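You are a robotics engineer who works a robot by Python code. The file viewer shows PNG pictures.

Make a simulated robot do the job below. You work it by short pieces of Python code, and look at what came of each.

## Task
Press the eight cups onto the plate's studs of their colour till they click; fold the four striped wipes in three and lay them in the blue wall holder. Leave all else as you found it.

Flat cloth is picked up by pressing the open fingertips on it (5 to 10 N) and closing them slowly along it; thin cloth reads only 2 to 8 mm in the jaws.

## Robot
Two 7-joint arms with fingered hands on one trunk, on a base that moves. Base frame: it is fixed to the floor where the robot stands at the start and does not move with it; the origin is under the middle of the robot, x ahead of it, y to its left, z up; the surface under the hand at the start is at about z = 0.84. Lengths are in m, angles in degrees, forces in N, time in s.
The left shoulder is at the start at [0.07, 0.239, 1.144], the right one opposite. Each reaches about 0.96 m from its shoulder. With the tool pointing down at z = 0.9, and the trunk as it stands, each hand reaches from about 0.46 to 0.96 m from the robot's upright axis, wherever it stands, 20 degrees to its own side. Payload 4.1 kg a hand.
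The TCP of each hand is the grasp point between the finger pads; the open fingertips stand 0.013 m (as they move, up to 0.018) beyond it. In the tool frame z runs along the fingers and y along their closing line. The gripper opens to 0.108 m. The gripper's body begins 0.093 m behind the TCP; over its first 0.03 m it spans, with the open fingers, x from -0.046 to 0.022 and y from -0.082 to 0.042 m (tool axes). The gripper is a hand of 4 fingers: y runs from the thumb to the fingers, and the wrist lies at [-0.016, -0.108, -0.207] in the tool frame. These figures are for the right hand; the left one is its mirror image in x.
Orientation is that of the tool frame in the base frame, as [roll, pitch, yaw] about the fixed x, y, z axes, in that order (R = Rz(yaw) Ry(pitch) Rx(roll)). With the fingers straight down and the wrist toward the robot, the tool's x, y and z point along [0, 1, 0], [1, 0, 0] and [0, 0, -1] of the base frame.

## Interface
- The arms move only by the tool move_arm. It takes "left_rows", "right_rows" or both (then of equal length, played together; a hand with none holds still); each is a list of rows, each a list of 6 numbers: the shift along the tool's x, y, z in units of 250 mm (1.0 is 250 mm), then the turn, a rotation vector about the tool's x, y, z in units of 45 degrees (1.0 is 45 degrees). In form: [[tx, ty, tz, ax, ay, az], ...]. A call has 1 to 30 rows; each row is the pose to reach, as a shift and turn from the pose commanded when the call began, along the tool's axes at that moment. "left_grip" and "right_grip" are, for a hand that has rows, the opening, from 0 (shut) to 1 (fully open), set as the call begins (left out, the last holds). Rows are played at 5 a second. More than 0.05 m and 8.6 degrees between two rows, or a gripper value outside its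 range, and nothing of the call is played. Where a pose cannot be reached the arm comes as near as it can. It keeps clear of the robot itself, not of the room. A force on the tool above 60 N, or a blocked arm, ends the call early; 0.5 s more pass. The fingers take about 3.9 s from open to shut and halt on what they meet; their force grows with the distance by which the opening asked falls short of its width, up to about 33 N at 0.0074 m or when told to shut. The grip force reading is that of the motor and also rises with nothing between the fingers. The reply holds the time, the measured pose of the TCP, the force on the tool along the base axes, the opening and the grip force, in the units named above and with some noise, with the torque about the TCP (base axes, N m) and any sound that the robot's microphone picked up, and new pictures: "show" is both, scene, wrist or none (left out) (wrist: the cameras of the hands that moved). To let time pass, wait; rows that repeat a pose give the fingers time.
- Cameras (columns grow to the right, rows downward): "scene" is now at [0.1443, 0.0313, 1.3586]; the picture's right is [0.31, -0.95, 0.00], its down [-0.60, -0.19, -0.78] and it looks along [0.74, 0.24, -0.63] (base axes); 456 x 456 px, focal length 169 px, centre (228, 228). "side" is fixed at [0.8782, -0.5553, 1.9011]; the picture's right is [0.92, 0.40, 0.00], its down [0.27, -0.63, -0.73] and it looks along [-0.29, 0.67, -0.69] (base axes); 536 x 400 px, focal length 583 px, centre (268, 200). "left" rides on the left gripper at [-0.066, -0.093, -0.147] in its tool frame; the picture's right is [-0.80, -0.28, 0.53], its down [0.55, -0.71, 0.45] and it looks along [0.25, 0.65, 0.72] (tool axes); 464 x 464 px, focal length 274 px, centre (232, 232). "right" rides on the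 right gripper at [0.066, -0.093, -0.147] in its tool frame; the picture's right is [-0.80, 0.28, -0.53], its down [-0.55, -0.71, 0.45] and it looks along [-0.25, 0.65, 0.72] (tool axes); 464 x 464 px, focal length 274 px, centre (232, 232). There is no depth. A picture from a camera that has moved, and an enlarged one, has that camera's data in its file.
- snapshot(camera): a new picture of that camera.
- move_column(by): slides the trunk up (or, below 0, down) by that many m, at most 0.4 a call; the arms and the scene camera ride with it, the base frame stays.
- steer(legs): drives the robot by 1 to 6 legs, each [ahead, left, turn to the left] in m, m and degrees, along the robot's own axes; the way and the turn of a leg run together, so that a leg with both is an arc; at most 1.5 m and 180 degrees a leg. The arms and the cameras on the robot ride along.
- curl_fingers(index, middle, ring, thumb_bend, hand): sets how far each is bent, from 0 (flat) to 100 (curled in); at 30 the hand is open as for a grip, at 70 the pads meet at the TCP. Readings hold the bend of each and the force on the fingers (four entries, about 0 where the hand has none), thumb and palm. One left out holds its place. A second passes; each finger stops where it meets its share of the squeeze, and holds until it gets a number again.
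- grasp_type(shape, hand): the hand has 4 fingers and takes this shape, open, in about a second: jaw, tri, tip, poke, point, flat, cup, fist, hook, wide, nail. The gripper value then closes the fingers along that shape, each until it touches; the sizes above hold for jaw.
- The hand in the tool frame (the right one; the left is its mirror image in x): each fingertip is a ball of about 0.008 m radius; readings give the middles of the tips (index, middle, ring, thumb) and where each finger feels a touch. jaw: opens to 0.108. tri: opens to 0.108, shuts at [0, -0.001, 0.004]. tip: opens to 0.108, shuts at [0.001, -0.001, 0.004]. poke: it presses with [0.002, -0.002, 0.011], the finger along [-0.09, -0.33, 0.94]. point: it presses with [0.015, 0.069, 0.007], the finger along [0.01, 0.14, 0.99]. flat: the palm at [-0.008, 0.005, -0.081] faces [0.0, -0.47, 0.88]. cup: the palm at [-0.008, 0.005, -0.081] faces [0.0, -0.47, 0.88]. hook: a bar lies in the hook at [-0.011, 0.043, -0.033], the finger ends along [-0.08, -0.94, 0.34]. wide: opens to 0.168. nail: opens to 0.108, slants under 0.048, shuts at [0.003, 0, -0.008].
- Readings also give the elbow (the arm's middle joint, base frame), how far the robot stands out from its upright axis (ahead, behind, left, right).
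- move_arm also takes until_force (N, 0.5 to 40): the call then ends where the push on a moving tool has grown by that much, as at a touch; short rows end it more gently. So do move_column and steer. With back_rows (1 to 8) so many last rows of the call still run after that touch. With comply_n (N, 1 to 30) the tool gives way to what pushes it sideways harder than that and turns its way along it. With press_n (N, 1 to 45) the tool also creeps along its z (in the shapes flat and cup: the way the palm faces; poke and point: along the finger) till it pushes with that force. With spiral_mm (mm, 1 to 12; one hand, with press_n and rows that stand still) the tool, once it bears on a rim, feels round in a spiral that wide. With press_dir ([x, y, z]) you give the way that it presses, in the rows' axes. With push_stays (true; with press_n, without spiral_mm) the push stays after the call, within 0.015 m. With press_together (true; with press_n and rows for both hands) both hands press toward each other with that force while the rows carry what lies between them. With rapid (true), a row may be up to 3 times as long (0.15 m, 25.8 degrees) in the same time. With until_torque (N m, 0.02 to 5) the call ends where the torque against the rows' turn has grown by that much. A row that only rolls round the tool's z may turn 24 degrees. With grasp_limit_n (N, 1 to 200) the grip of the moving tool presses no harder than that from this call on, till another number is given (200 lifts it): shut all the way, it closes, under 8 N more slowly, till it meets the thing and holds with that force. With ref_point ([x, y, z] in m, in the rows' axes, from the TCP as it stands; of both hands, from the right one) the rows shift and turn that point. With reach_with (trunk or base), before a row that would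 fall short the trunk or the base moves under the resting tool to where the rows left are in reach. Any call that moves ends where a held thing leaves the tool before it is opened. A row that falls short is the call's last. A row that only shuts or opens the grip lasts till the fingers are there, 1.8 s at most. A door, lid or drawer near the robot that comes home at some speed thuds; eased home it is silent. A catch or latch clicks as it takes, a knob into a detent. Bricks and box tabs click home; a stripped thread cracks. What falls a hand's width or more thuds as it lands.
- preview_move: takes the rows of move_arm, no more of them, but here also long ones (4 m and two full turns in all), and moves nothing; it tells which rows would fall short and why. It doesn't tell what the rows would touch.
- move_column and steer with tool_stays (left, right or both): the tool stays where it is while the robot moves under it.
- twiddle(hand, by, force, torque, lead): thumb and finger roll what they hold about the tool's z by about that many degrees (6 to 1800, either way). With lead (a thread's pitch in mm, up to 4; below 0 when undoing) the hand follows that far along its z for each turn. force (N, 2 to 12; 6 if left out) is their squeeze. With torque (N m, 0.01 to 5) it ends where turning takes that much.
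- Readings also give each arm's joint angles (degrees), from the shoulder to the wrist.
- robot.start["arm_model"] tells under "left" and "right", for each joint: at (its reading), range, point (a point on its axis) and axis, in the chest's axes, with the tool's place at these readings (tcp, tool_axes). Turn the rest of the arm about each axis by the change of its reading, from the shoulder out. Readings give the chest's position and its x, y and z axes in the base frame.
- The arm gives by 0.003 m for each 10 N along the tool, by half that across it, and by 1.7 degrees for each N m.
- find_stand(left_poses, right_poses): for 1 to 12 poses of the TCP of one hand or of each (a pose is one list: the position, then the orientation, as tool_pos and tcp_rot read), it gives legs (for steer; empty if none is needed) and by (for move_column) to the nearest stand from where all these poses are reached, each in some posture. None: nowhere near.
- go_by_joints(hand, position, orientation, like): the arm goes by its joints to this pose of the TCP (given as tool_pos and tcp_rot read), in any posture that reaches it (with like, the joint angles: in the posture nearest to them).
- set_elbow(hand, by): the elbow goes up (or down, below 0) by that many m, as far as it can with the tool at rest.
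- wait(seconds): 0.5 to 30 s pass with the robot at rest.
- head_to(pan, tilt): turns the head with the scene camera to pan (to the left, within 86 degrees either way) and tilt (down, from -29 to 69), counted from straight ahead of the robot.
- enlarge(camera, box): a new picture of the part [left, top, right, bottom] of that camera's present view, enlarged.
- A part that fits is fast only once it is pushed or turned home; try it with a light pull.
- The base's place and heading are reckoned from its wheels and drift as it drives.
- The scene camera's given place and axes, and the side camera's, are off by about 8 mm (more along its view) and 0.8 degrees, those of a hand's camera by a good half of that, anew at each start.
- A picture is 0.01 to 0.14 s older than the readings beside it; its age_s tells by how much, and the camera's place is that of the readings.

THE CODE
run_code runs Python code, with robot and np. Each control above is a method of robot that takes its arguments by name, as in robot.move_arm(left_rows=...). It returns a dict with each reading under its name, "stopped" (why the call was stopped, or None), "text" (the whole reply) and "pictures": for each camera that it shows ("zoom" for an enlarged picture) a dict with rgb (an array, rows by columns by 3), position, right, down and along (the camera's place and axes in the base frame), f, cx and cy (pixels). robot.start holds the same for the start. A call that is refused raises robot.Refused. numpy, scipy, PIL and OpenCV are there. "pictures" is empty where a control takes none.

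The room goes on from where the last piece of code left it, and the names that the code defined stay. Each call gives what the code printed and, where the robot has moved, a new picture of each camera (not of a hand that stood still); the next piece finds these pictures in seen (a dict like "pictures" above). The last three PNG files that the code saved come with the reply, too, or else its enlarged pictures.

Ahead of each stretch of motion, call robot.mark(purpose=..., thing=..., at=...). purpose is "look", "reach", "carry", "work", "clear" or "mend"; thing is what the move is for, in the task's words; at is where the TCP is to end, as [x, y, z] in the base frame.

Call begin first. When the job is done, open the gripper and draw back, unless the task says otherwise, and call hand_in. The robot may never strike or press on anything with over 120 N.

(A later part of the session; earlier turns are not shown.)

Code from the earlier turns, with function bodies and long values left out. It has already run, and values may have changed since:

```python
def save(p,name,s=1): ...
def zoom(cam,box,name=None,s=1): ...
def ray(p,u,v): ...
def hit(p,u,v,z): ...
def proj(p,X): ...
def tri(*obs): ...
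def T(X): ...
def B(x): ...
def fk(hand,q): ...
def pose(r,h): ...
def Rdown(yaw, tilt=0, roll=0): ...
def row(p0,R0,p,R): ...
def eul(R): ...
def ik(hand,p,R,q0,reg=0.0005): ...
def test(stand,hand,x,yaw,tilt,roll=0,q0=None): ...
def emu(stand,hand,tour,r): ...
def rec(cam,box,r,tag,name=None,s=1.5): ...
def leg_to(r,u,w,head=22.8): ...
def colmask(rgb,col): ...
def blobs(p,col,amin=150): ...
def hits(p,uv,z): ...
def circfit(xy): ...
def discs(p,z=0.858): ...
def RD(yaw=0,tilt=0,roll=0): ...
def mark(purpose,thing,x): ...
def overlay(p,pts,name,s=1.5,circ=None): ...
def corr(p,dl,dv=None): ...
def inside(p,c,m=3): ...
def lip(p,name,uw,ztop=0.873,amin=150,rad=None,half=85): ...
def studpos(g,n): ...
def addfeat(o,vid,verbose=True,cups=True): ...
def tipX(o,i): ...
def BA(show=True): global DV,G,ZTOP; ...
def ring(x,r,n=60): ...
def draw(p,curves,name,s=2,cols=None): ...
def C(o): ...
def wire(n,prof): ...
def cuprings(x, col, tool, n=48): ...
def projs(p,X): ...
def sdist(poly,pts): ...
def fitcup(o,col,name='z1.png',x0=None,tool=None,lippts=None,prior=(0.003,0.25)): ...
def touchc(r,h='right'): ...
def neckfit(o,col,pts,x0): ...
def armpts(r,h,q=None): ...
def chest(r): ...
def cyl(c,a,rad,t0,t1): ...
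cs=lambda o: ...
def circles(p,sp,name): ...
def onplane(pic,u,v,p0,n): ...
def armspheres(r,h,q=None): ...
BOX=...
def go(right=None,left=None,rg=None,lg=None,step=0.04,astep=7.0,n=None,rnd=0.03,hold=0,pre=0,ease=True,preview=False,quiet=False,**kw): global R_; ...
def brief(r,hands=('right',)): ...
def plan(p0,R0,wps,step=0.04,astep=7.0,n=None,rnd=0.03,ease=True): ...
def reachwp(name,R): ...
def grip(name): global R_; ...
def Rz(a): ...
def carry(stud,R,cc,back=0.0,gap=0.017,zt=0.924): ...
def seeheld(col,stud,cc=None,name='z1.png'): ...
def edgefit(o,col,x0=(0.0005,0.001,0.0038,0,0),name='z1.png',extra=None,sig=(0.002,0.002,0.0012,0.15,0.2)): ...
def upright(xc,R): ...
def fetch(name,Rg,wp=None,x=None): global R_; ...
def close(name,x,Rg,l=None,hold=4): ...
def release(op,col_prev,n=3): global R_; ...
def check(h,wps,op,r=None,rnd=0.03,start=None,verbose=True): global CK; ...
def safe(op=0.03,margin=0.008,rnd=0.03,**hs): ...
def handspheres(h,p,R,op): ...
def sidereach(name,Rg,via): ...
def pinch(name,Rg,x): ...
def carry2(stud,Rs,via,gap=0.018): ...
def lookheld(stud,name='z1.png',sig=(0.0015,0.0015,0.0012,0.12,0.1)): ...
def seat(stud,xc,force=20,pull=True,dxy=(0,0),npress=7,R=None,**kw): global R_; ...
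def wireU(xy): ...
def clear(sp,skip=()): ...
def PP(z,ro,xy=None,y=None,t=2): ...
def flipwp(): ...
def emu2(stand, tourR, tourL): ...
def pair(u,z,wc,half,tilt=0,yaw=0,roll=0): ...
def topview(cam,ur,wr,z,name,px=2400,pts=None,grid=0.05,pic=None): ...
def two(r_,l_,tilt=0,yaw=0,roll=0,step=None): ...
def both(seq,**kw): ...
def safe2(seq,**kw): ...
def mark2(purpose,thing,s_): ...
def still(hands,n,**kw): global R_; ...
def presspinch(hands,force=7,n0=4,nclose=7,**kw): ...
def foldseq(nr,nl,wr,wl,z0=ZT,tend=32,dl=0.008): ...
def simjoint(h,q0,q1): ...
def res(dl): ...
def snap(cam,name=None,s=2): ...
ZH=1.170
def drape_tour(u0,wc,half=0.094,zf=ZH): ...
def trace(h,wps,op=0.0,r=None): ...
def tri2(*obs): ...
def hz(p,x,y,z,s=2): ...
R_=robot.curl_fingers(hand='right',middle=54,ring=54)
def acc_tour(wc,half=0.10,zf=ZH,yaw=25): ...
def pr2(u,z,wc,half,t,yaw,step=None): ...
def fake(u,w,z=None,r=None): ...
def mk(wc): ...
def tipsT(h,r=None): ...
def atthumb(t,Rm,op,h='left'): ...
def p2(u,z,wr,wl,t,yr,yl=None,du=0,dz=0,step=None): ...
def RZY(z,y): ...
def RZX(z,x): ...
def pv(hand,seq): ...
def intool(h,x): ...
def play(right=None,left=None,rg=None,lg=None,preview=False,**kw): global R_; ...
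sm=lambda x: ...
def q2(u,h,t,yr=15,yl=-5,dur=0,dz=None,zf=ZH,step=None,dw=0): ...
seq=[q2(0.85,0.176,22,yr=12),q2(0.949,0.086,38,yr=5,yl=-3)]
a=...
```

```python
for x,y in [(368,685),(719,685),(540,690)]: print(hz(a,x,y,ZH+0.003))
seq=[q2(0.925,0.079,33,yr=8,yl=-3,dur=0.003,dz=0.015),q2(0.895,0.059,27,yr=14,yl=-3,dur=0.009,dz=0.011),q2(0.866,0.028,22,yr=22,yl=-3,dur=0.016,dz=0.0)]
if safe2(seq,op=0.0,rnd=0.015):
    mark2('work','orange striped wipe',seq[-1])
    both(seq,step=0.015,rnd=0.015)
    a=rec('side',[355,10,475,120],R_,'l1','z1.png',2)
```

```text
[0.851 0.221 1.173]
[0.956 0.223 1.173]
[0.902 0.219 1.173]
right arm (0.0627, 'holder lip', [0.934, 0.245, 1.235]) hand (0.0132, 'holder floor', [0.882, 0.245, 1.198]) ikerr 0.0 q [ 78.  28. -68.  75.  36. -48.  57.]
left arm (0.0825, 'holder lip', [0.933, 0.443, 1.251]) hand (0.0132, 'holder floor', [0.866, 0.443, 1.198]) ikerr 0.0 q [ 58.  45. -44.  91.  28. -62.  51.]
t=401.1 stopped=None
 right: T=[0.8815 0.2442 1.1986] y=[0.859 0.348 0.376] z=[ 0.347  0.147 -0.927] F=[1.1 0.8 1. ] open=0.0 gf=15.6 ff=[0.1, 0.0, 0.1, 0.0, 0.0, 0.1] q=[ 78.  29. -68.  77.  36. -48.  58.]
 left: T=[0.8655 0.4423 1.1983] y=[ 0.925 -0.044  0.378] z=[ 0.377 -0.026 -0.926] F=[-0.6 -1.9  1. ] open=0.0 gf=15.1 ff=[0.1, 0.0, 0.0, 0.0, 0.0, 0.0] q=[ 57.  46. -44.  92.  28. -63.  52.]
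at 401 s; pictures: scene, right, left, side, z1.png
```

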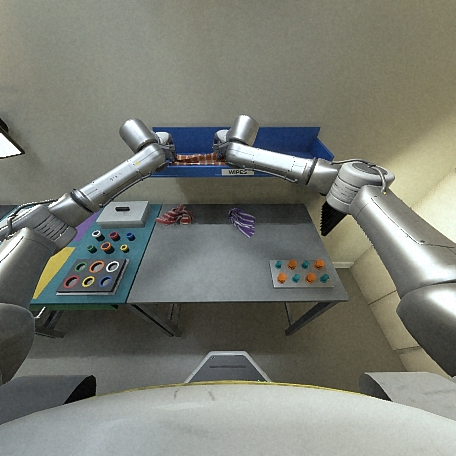

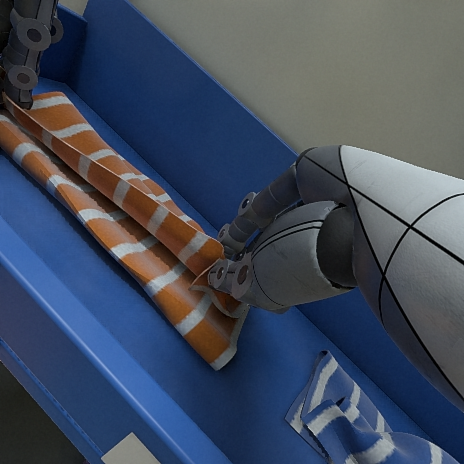

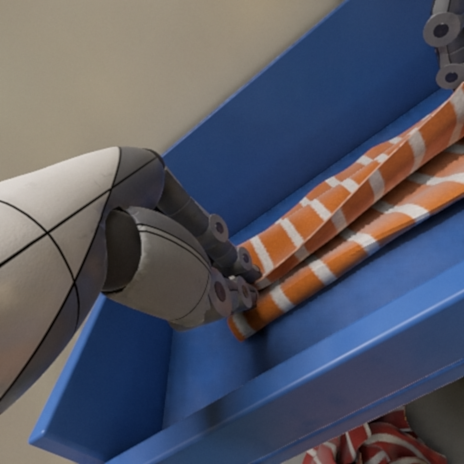

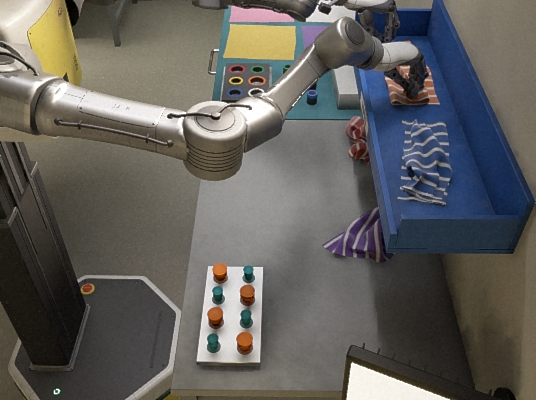

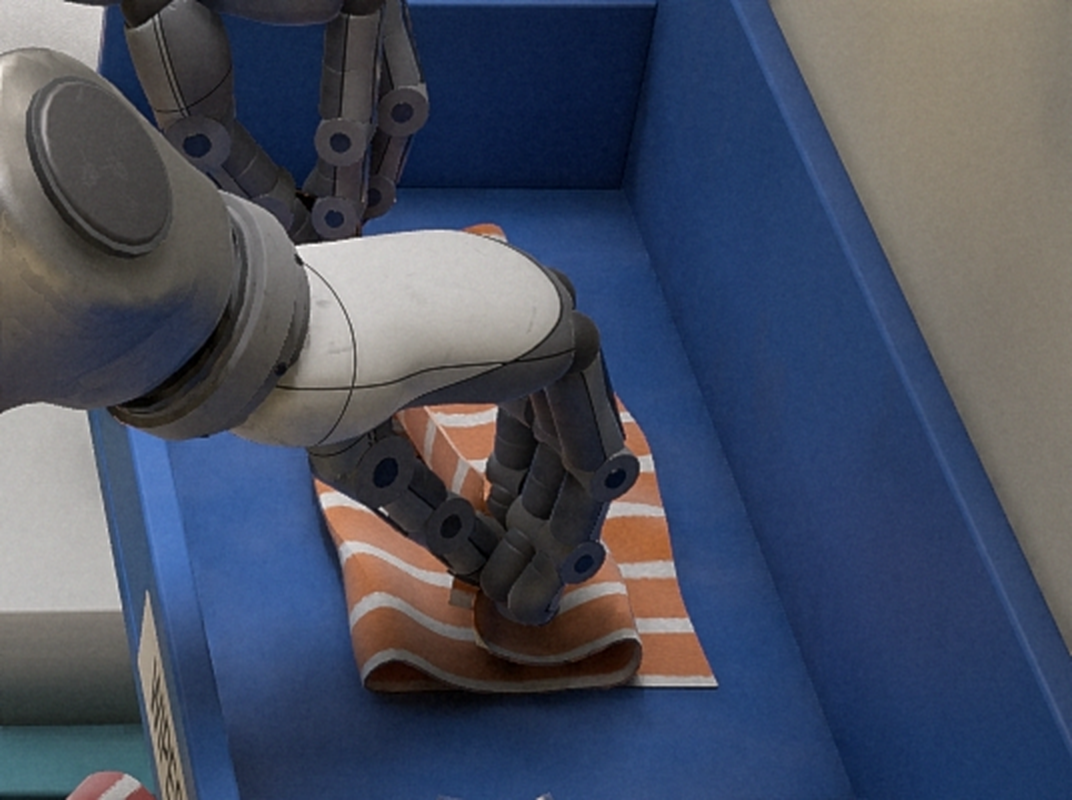

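```python
s1=[q2(0.862,0.033,20,yr=22,yl=-3,dur=0.012,dz=0.0)]
s2=[q2(0.862,0.068,16,yr=20,yl=-3,dur=0.008,dz=0.0)]
if safe2(s1+s2,op=0.028,margin=0.004):
    mark2('clear','orange striped wipe',s2[-1])
    both(s1,n=4,rg=0.26,lg=0.26,hold=1)
    both(s2,step=0.02)
    a=rec('side',[355,10,475,120],R_,'l1','z1.png',2)
```

```text
right arm (0.1108, 'holder lip', [0.874, 0.245, 1.21]) hand (0.0205, 'holder floor', [0.874, 0.245, 1.21]) ikerr 0.0 q [ 84.  29. -68.  75.  47. -56.  54.]
left arm (0.1223, 'holder L', [0.862, 0.443, 1.21]) hand (0.0214, 'holder floor', [0.862, 0.443, 1.21]) ikerr 0.0 q [ 64.  46. -44.  89.  38. -70.  47.]
t=403.1 stopped=None
 right: T=[0.8749 0.2455 1.203 ] y=[0.872 0.354 0.337] z=[ 0.314  0.123 -0.941] F=[ 0.3 -1.3  0.5] open=0.0276 gf=0.2 ff=[0.2, 0.0, 0.0, 0.0, 0.1, 0.0] q=[ 80.  30. -69.  77.  39. -51.  56.]
 left: T=[0.863  0.4438 1.2027] y=[ 0.938 -0.049  0.344] z=[ 0.343 -0.018 -0.939] F=[-1.1  1.  -0.3] open=0.0304 gf=0.1 ff=[0.1, 0.0, 0.0, 0.0, 0.0, 0.1] q=[ 59.  46. -44.  92.  30. -65.  51.]
t=404.2 stopped=None
 right: T=[0.8694 0.2454 1.238 ] y=[0.903 0.326 0.281] z=[ 0.265  0.093 -0.96 ] F=[ 0.  -1.7 -0.8] open=0.0276 gf=0.2 ff=[0.0, 0.0, 0.0, 0.0, 0.0, 0.1] q=[ 84.  30. -69.  77.  46. -56.  56.]
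 left: T=[0.8612 0.4431 1.238 ] y=[ 0.961 -0.05   0.271] z=[ 0.27  -0.016 -0.963] F=[-2.2  0.5 -1.1] open=0.0304 gf=0.1 ff=[0.0, 0.1, 0.1, 0.1, 0.0, 0.0] q=[ 64.  46. -43.  90.  39. -71.  47.]
at 404 s; pictures: scene, right, left, side, z1.png
```

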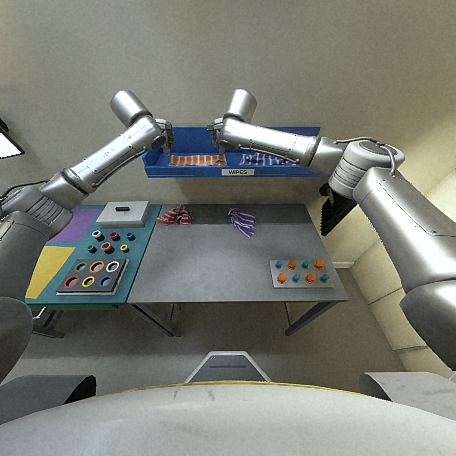

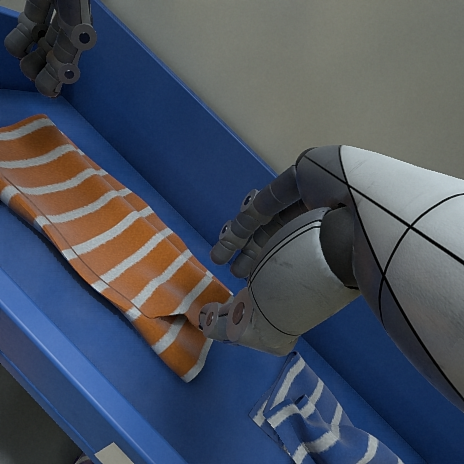

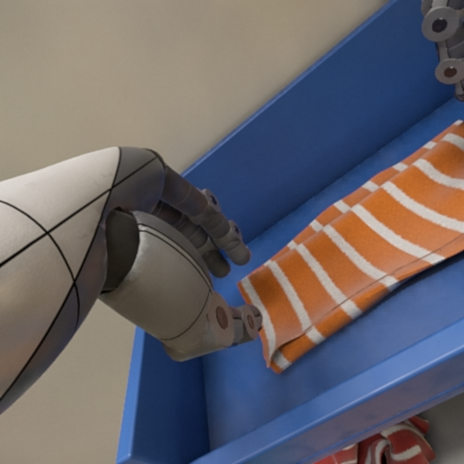

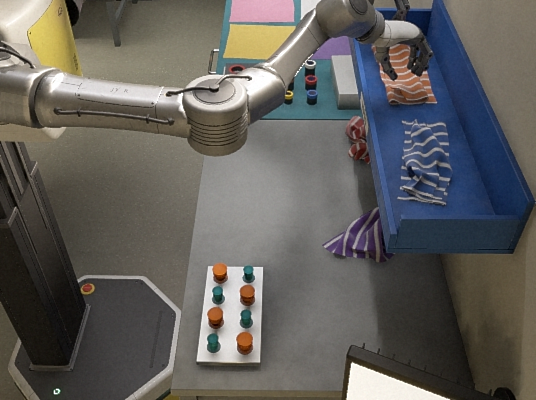

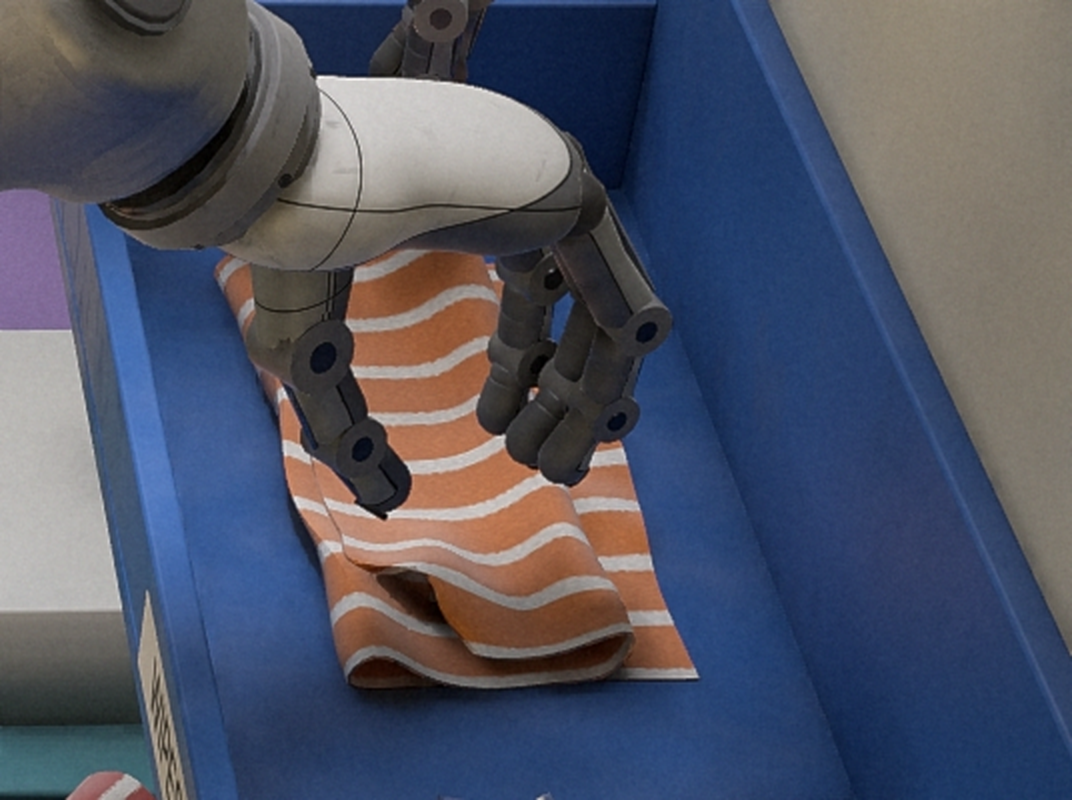

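```python
b=rec('right',[120,260,250,390],R_,'l1','z1.png',2); a=rec('side',[380,78,430,112],R_,'l1','z2.png',2); c=rec('scene',[195,135,240,180],R_,'l1','z3.png',2)
```

```text
at 404 s; pictures: z1.png, z2.png, z3.png
```

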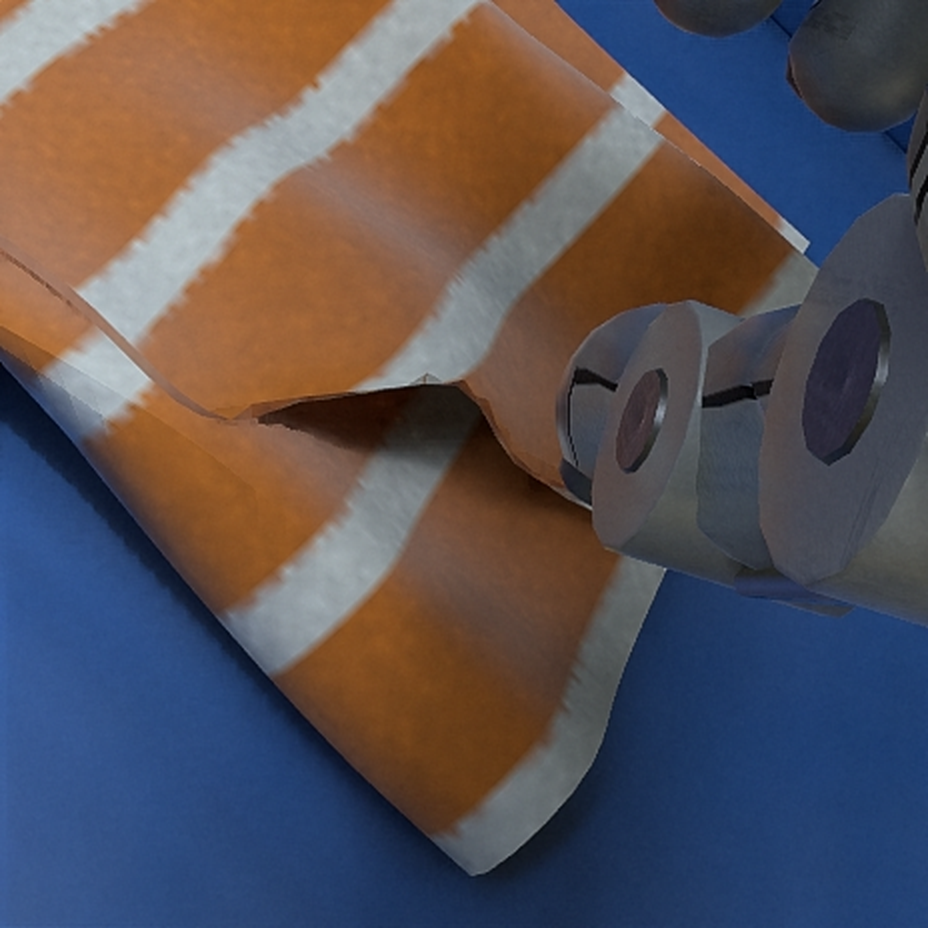

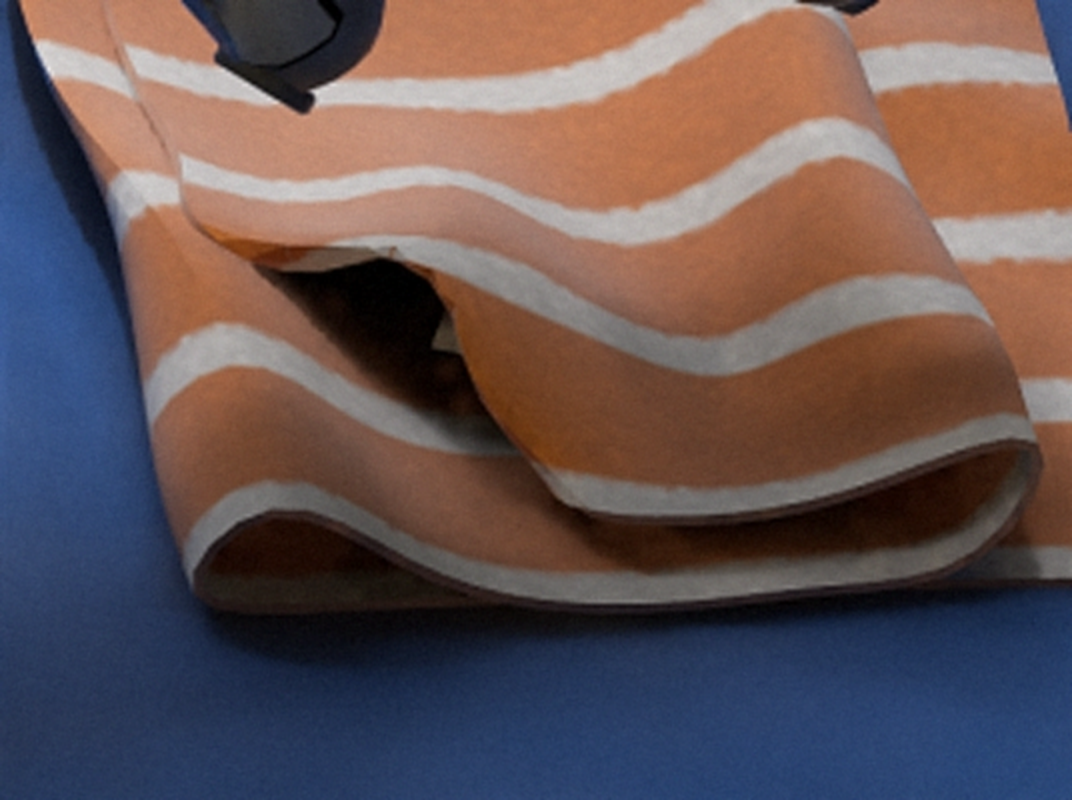

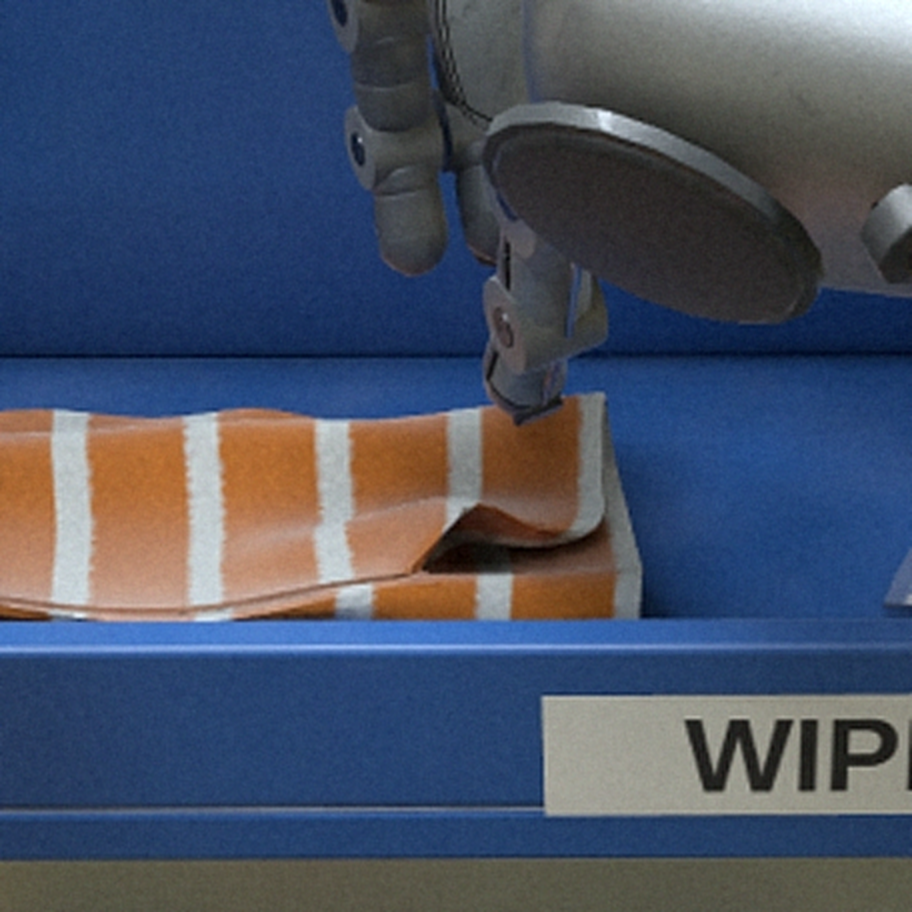

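```python
b=rec('right',[240,330,380,464],R_,'l1','z1.png',2); a=rec('side',[392,112,462,212],R_,'l1','z2.png',2); c=rec('scene',[232,138,300,180],R_,'l1','z3.png',2)
```

```text
at 404 s; pictures: z1.png, z2.png, z3.png
```

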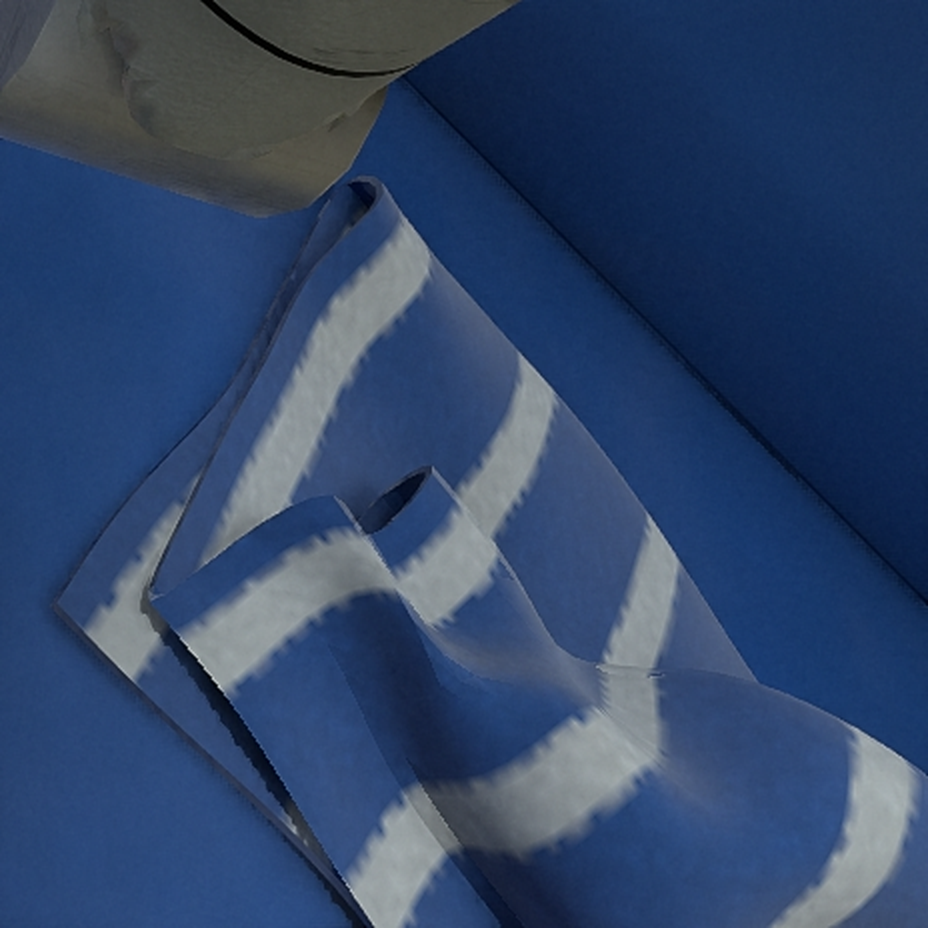

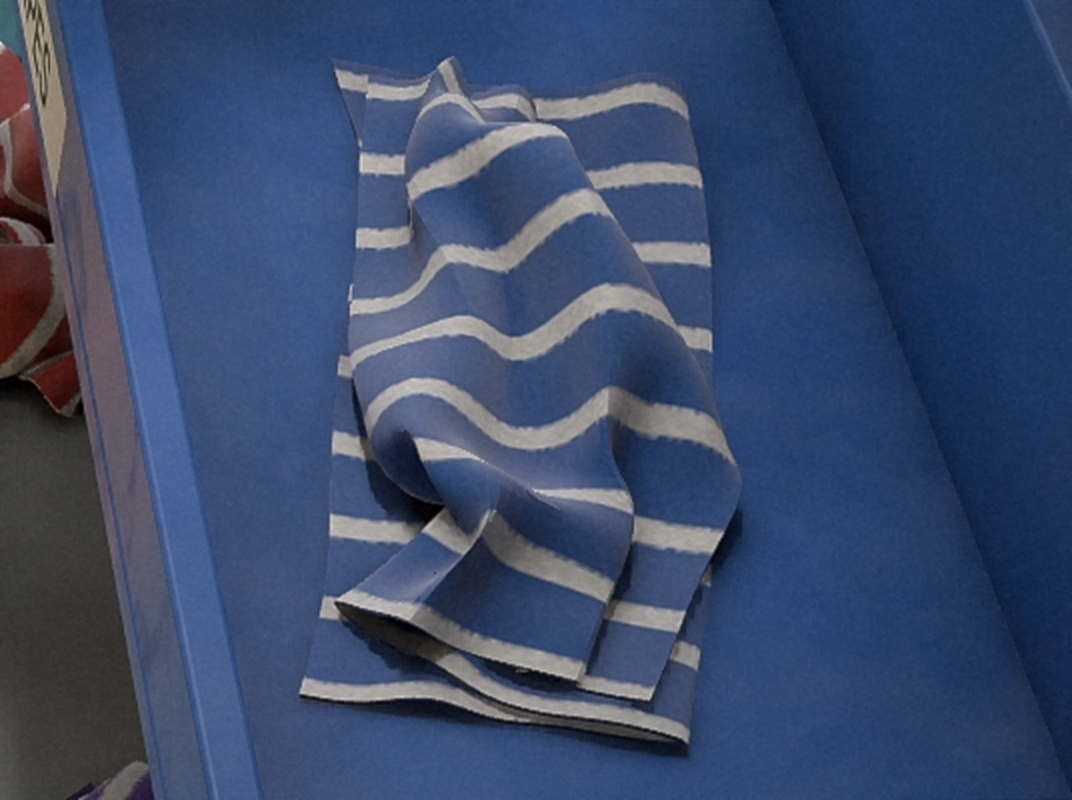

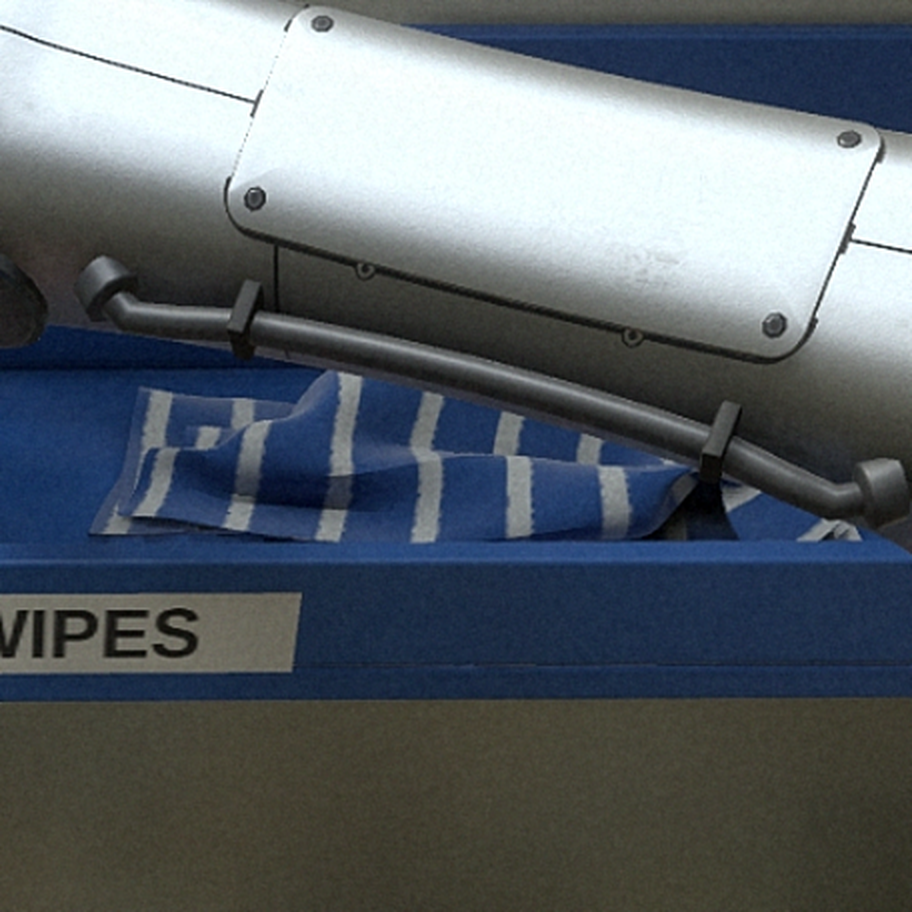

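```python
print(tri2((b,335,497,2),(a,447,57,2)),tri2((b,432,467,2),(a,522,86,2)))
wR=[(B([0.875,0.20,1.255]),RD(8,14)),(B([0.893,0.133,1.225]),RD(-8,8)),(B([0.895,0.130,1.190]),RD(-8,6),0.02)]
wL=[(B([0.83,0.445,1.285]),RD(-3,16)),(B([0.70,0.45,1.29]),RD(-3,18,-22))]
if safe(op=0.04,right=wR,left=wL,margin=0.005):
    mark('mend','blue striped wipe',T(wR[-1][0]))
    go(right=wR,left=wL,rg=0.36,lg=0.33,step=0.03,rnd=0.02)
    b=rec('right',[130,200,330,400],R_,'l1','z1.png',2)
```

```text
(array([0.887, 0.141, 1.191]), [0.0001, 0.0001]) (array([0.903, 0.128, 1.191]), [0.0008, 0.0008])
right arm (0.1021, 'holder lip', [0.895, 0.13, 1.19]) hand (0.0051, 'holder floor', [0.895, 0.13, 1.19]) ikerr 0.0 q [ 84.  29. -70.  66.  48. -71.  67.]
left arm (0.1649, 'holder L', [0.851, 0.444, 1.253]) hand (0.0381, 'holder lip', [0.851, 0.444, 1.253]) ikerr 0.0 q [ 44.  61. -21. 123.  54. -69.  59.]
t=406.3 stopped=None
 right: T=[0.8956 0.1296 1.1896] y=[ 0.985 -0.137  0.101] z=[ 0.1   -0.014 -0.995] F=[-0.7 -0.1  0.5] open=0.0376 gf=0.0 ff=[0.0, 0.1, 0.0, 0.0, 0.1, 0.1] q=[ 83.  30. -70.  67.  48. -71.  67.]
 left: T=[0.7005 0.4498 1.2902] y=[ 0.947 -0.054  0.316] z=[ 0.272 -0.384 -0.882] F=[-1.2  1.7 -0.5] open=0.0364 gf=0.1 ff=[0.0, 0.0, 0.0, 0.0, 0.0, 0.0] q=[ 45.  62. -22. 123.  53. -69.  60.]
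at 406 s; pictures: scene, right, left, side, z1.png
```

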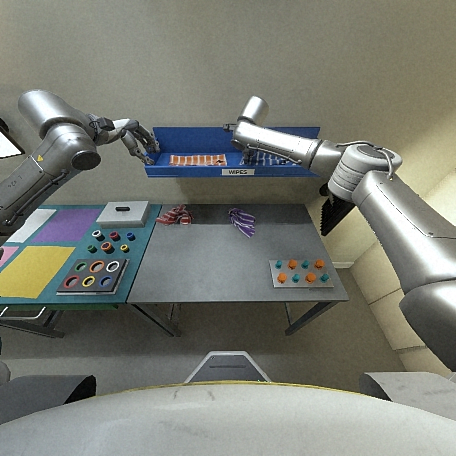

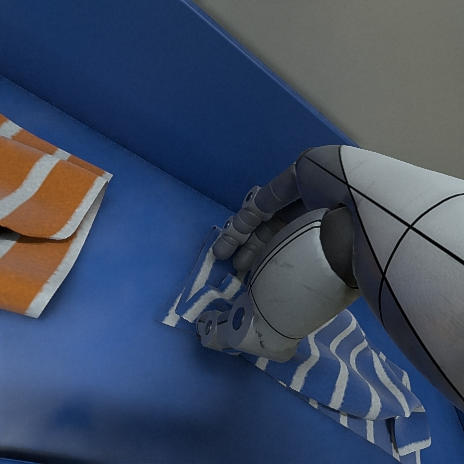

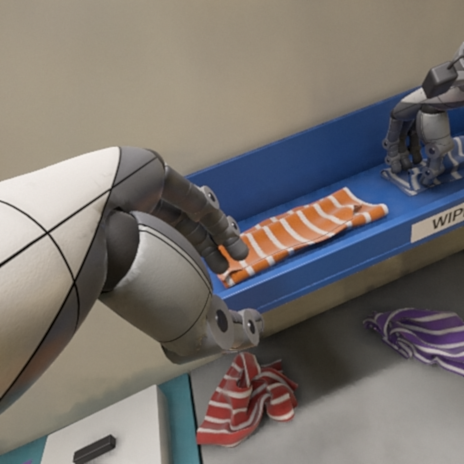

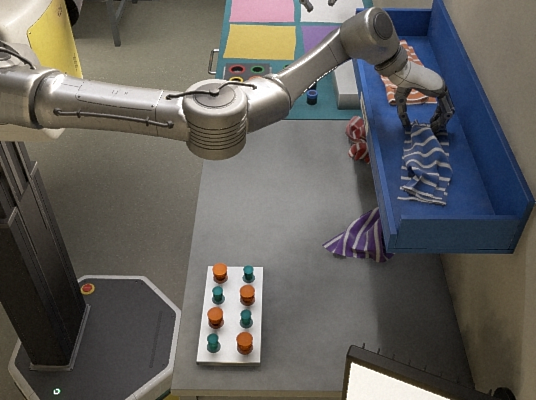

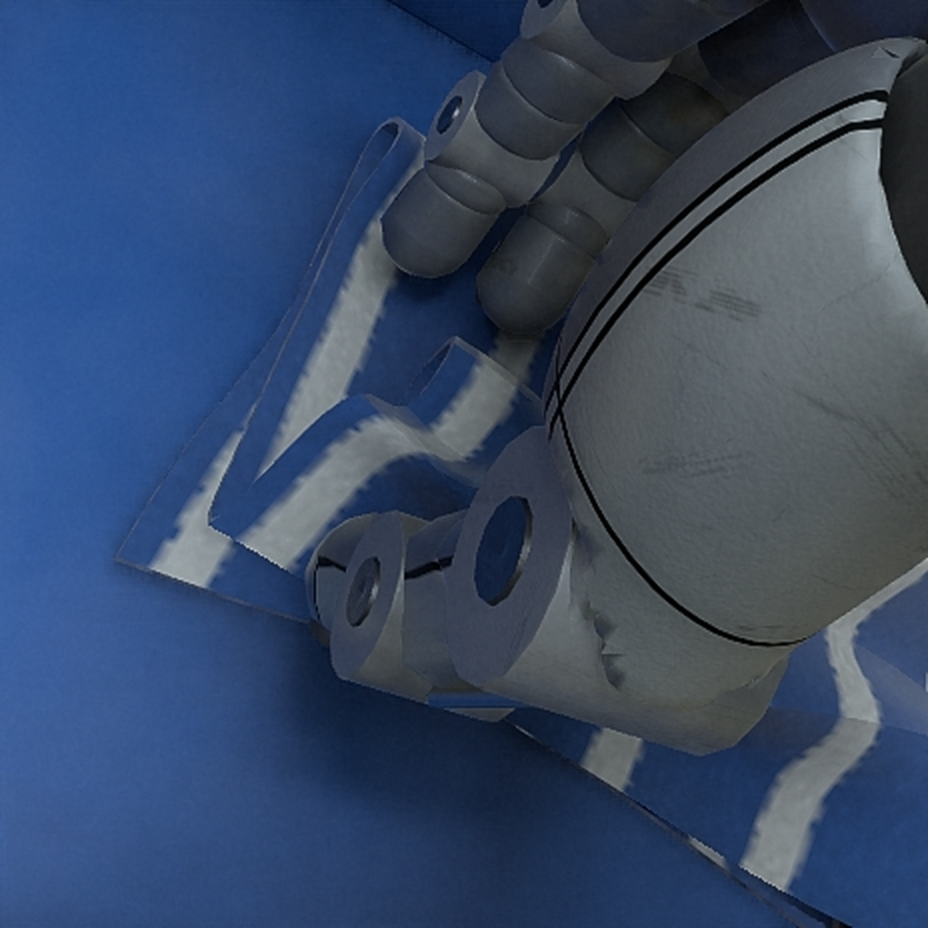

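```python
mark('mend','blue striped wipe',[0.895,0.13,1.187])
go(right=[(B([0.895,0.130,1.1875]),RD(-8,1))],n=2,hold=5,rg=0.0)
w=[(B([0.89,0.115,1.25]),RD(-6,6))]
go(right=w,step=0.025)
b=rec('right',[130,200,400,464],R_,'l1','z1.png',2); a=rec('side',[380,70,480,220],R_,'l1','z2.png',2)
```

```text
t=408.2 stopped=None
 right: T=[0.8949 0.13   1.1882] y=[ 0.99  -0.137  0.021] z=[ 0.021 -0.003 -1.   ] F=[ 0.8 -0.6  0.2] open=0.0 gf=15.2 ff=[0.1, 0.0, 0.0, 0.1, 0.1, 0.0] q=[ 85.  28. -69.  62.  54. -72.  62.]
  [right_mean force]: [1.12, -0.04, -0.55]
t=409.8 stopped=None
 right: T=[0.8898 0.1152 1.2495] y=[ 0.99  -0.106  0.096] z=[ 0.096 -0.007 -0.995] F=[-0.6 -1.8 -1.1] open=0.0 gf=15.4 ff=[0.0, 0.1, 0.1, 0.0, 0.0, 0.1] q=[ 87.  34. -68.  69.  53. -74.  63.]
at 411 s; pictures: scene, right, side, z1.png, z2.png
```

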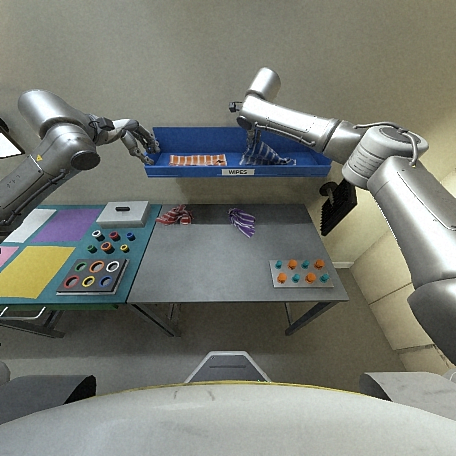

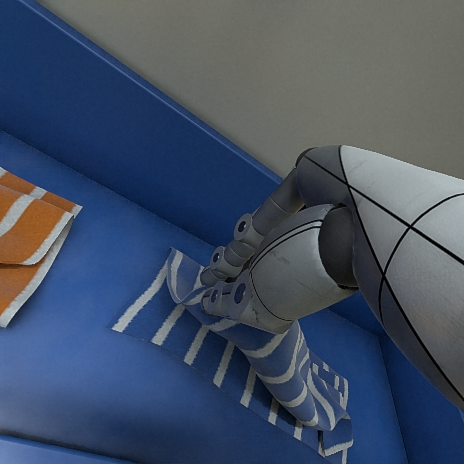

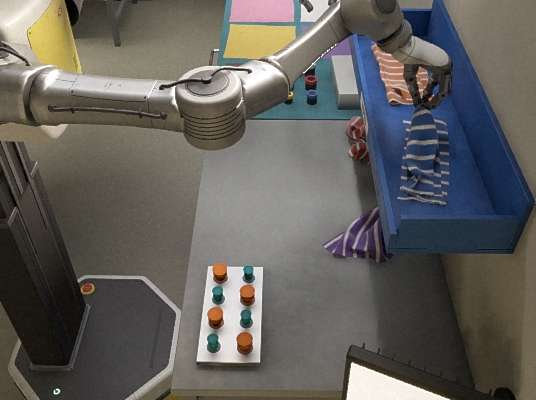

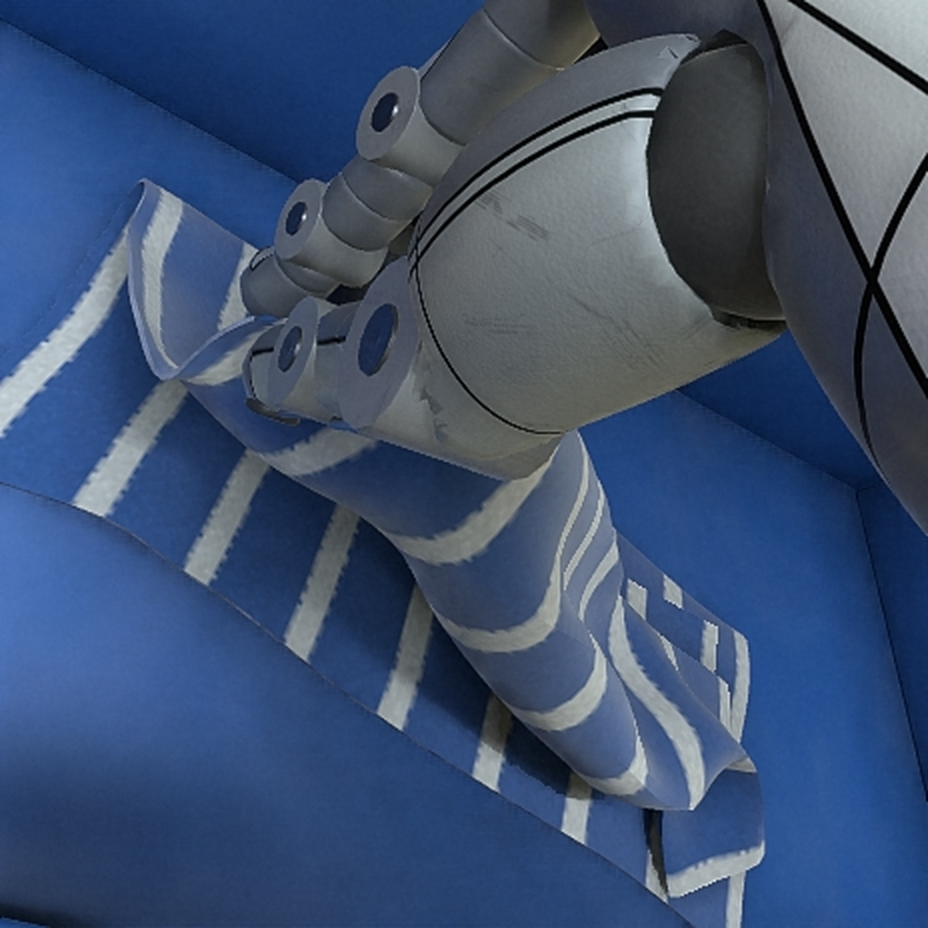

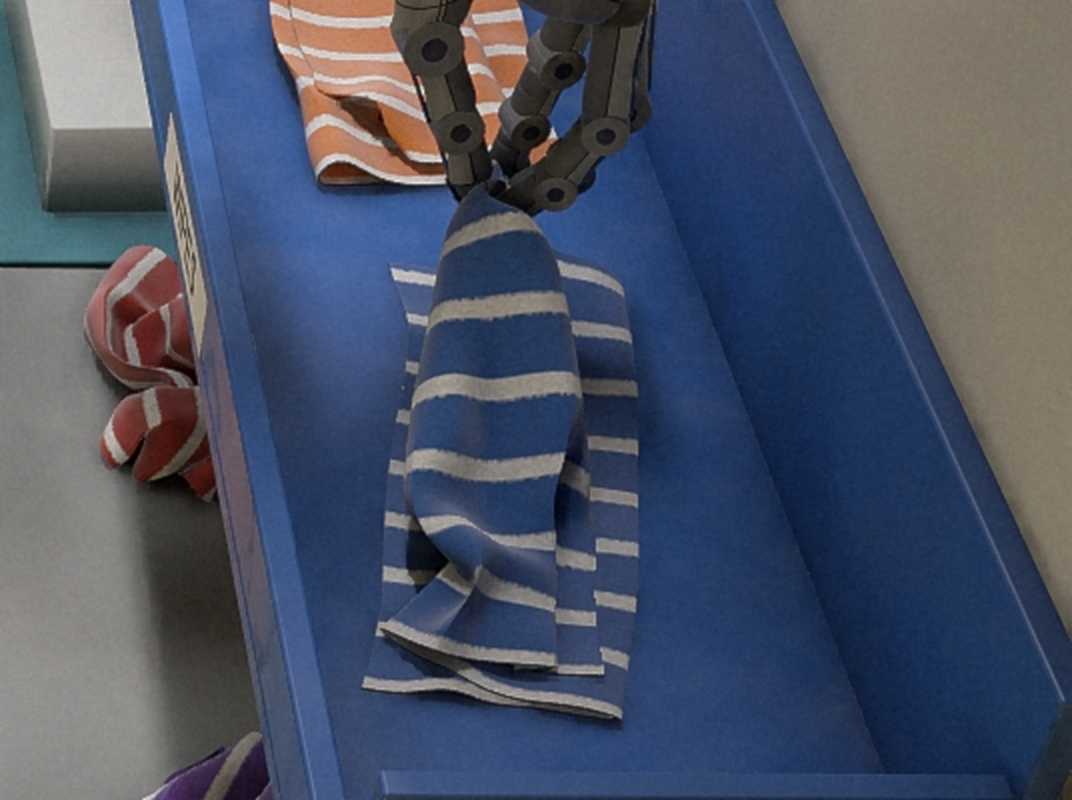

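```python
wR=[(B([0.865,0.07,1.42]),RD(0,14)),(B([0.80,0.09,1.555]),RD(5,12)),(B([0.67,0.14,1.52]),RD(10,0))]
wL=[(B([0.64,0.36,1.21]),RZX([0.35,-0.92,-0.15],[0,0.15,-1]))]
if safe(op=0.035,right=wR,left=wL,rnd=0.05):
    mark('mend','blue striped wipe',T(wR[-1][0]))
    go(right=wR,left=wL,step=0.035,rnd=0.05)
    a=rec('side',[230,0,410,170],R_,'l1','z1.png',2); b=rec('scene',[170,40,330,210],R_,'l1','z2.png',2); c=dict(snap('left','z3.png',2),cam='left')
```

```text
right arm (0.1789, 'holder lip', [0.887, 0.11, 1.268]) hand (0.0503, 'wall', [0.887, 0.11, 1.268]) ikerr 0.0 q [ 108.   48.  -53.   93.   83. -100.   59.]
left arm (0.1639, 'tools', [0.645, 0.368, 1.217]) hand (0.0819, 'holder lip', [0.673, 0.409, 1.253]) ikerr 0.0 q [ 12.  26. -11. 132.  30. -47.  89.]
t=416.1 stopped=None
 right: T=[0.669  0.139  1.5184] y=[0.986 0.168 0.007] z=[ 0.007  0.001 -1.   ] F=[-0.2 -1.3  0.6] open=0.0 gf=14.6 ff=[0.1, 0.1, 0.0, 0.1, 0.0, 0.0] q=[ 107.   48.  -52.   95.   83. -100.   60.]
 left: T=[0.64   0.3595 1.2102] y=[0.935 0.351 0.047] z=[ 0.354 -0.922 -0.156] F=[ 1.5  3.  -0.7] open=0.0364 gf=0.1 ff=[0.0, 0.0, 0.1, 0.0, 0.1, 0.0] q=[ 12.  27. -12. 132.  29. -48.  91.]
at 419 s; pictures: scene, right, left, side, z1.png, z2.png, z3.png
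```

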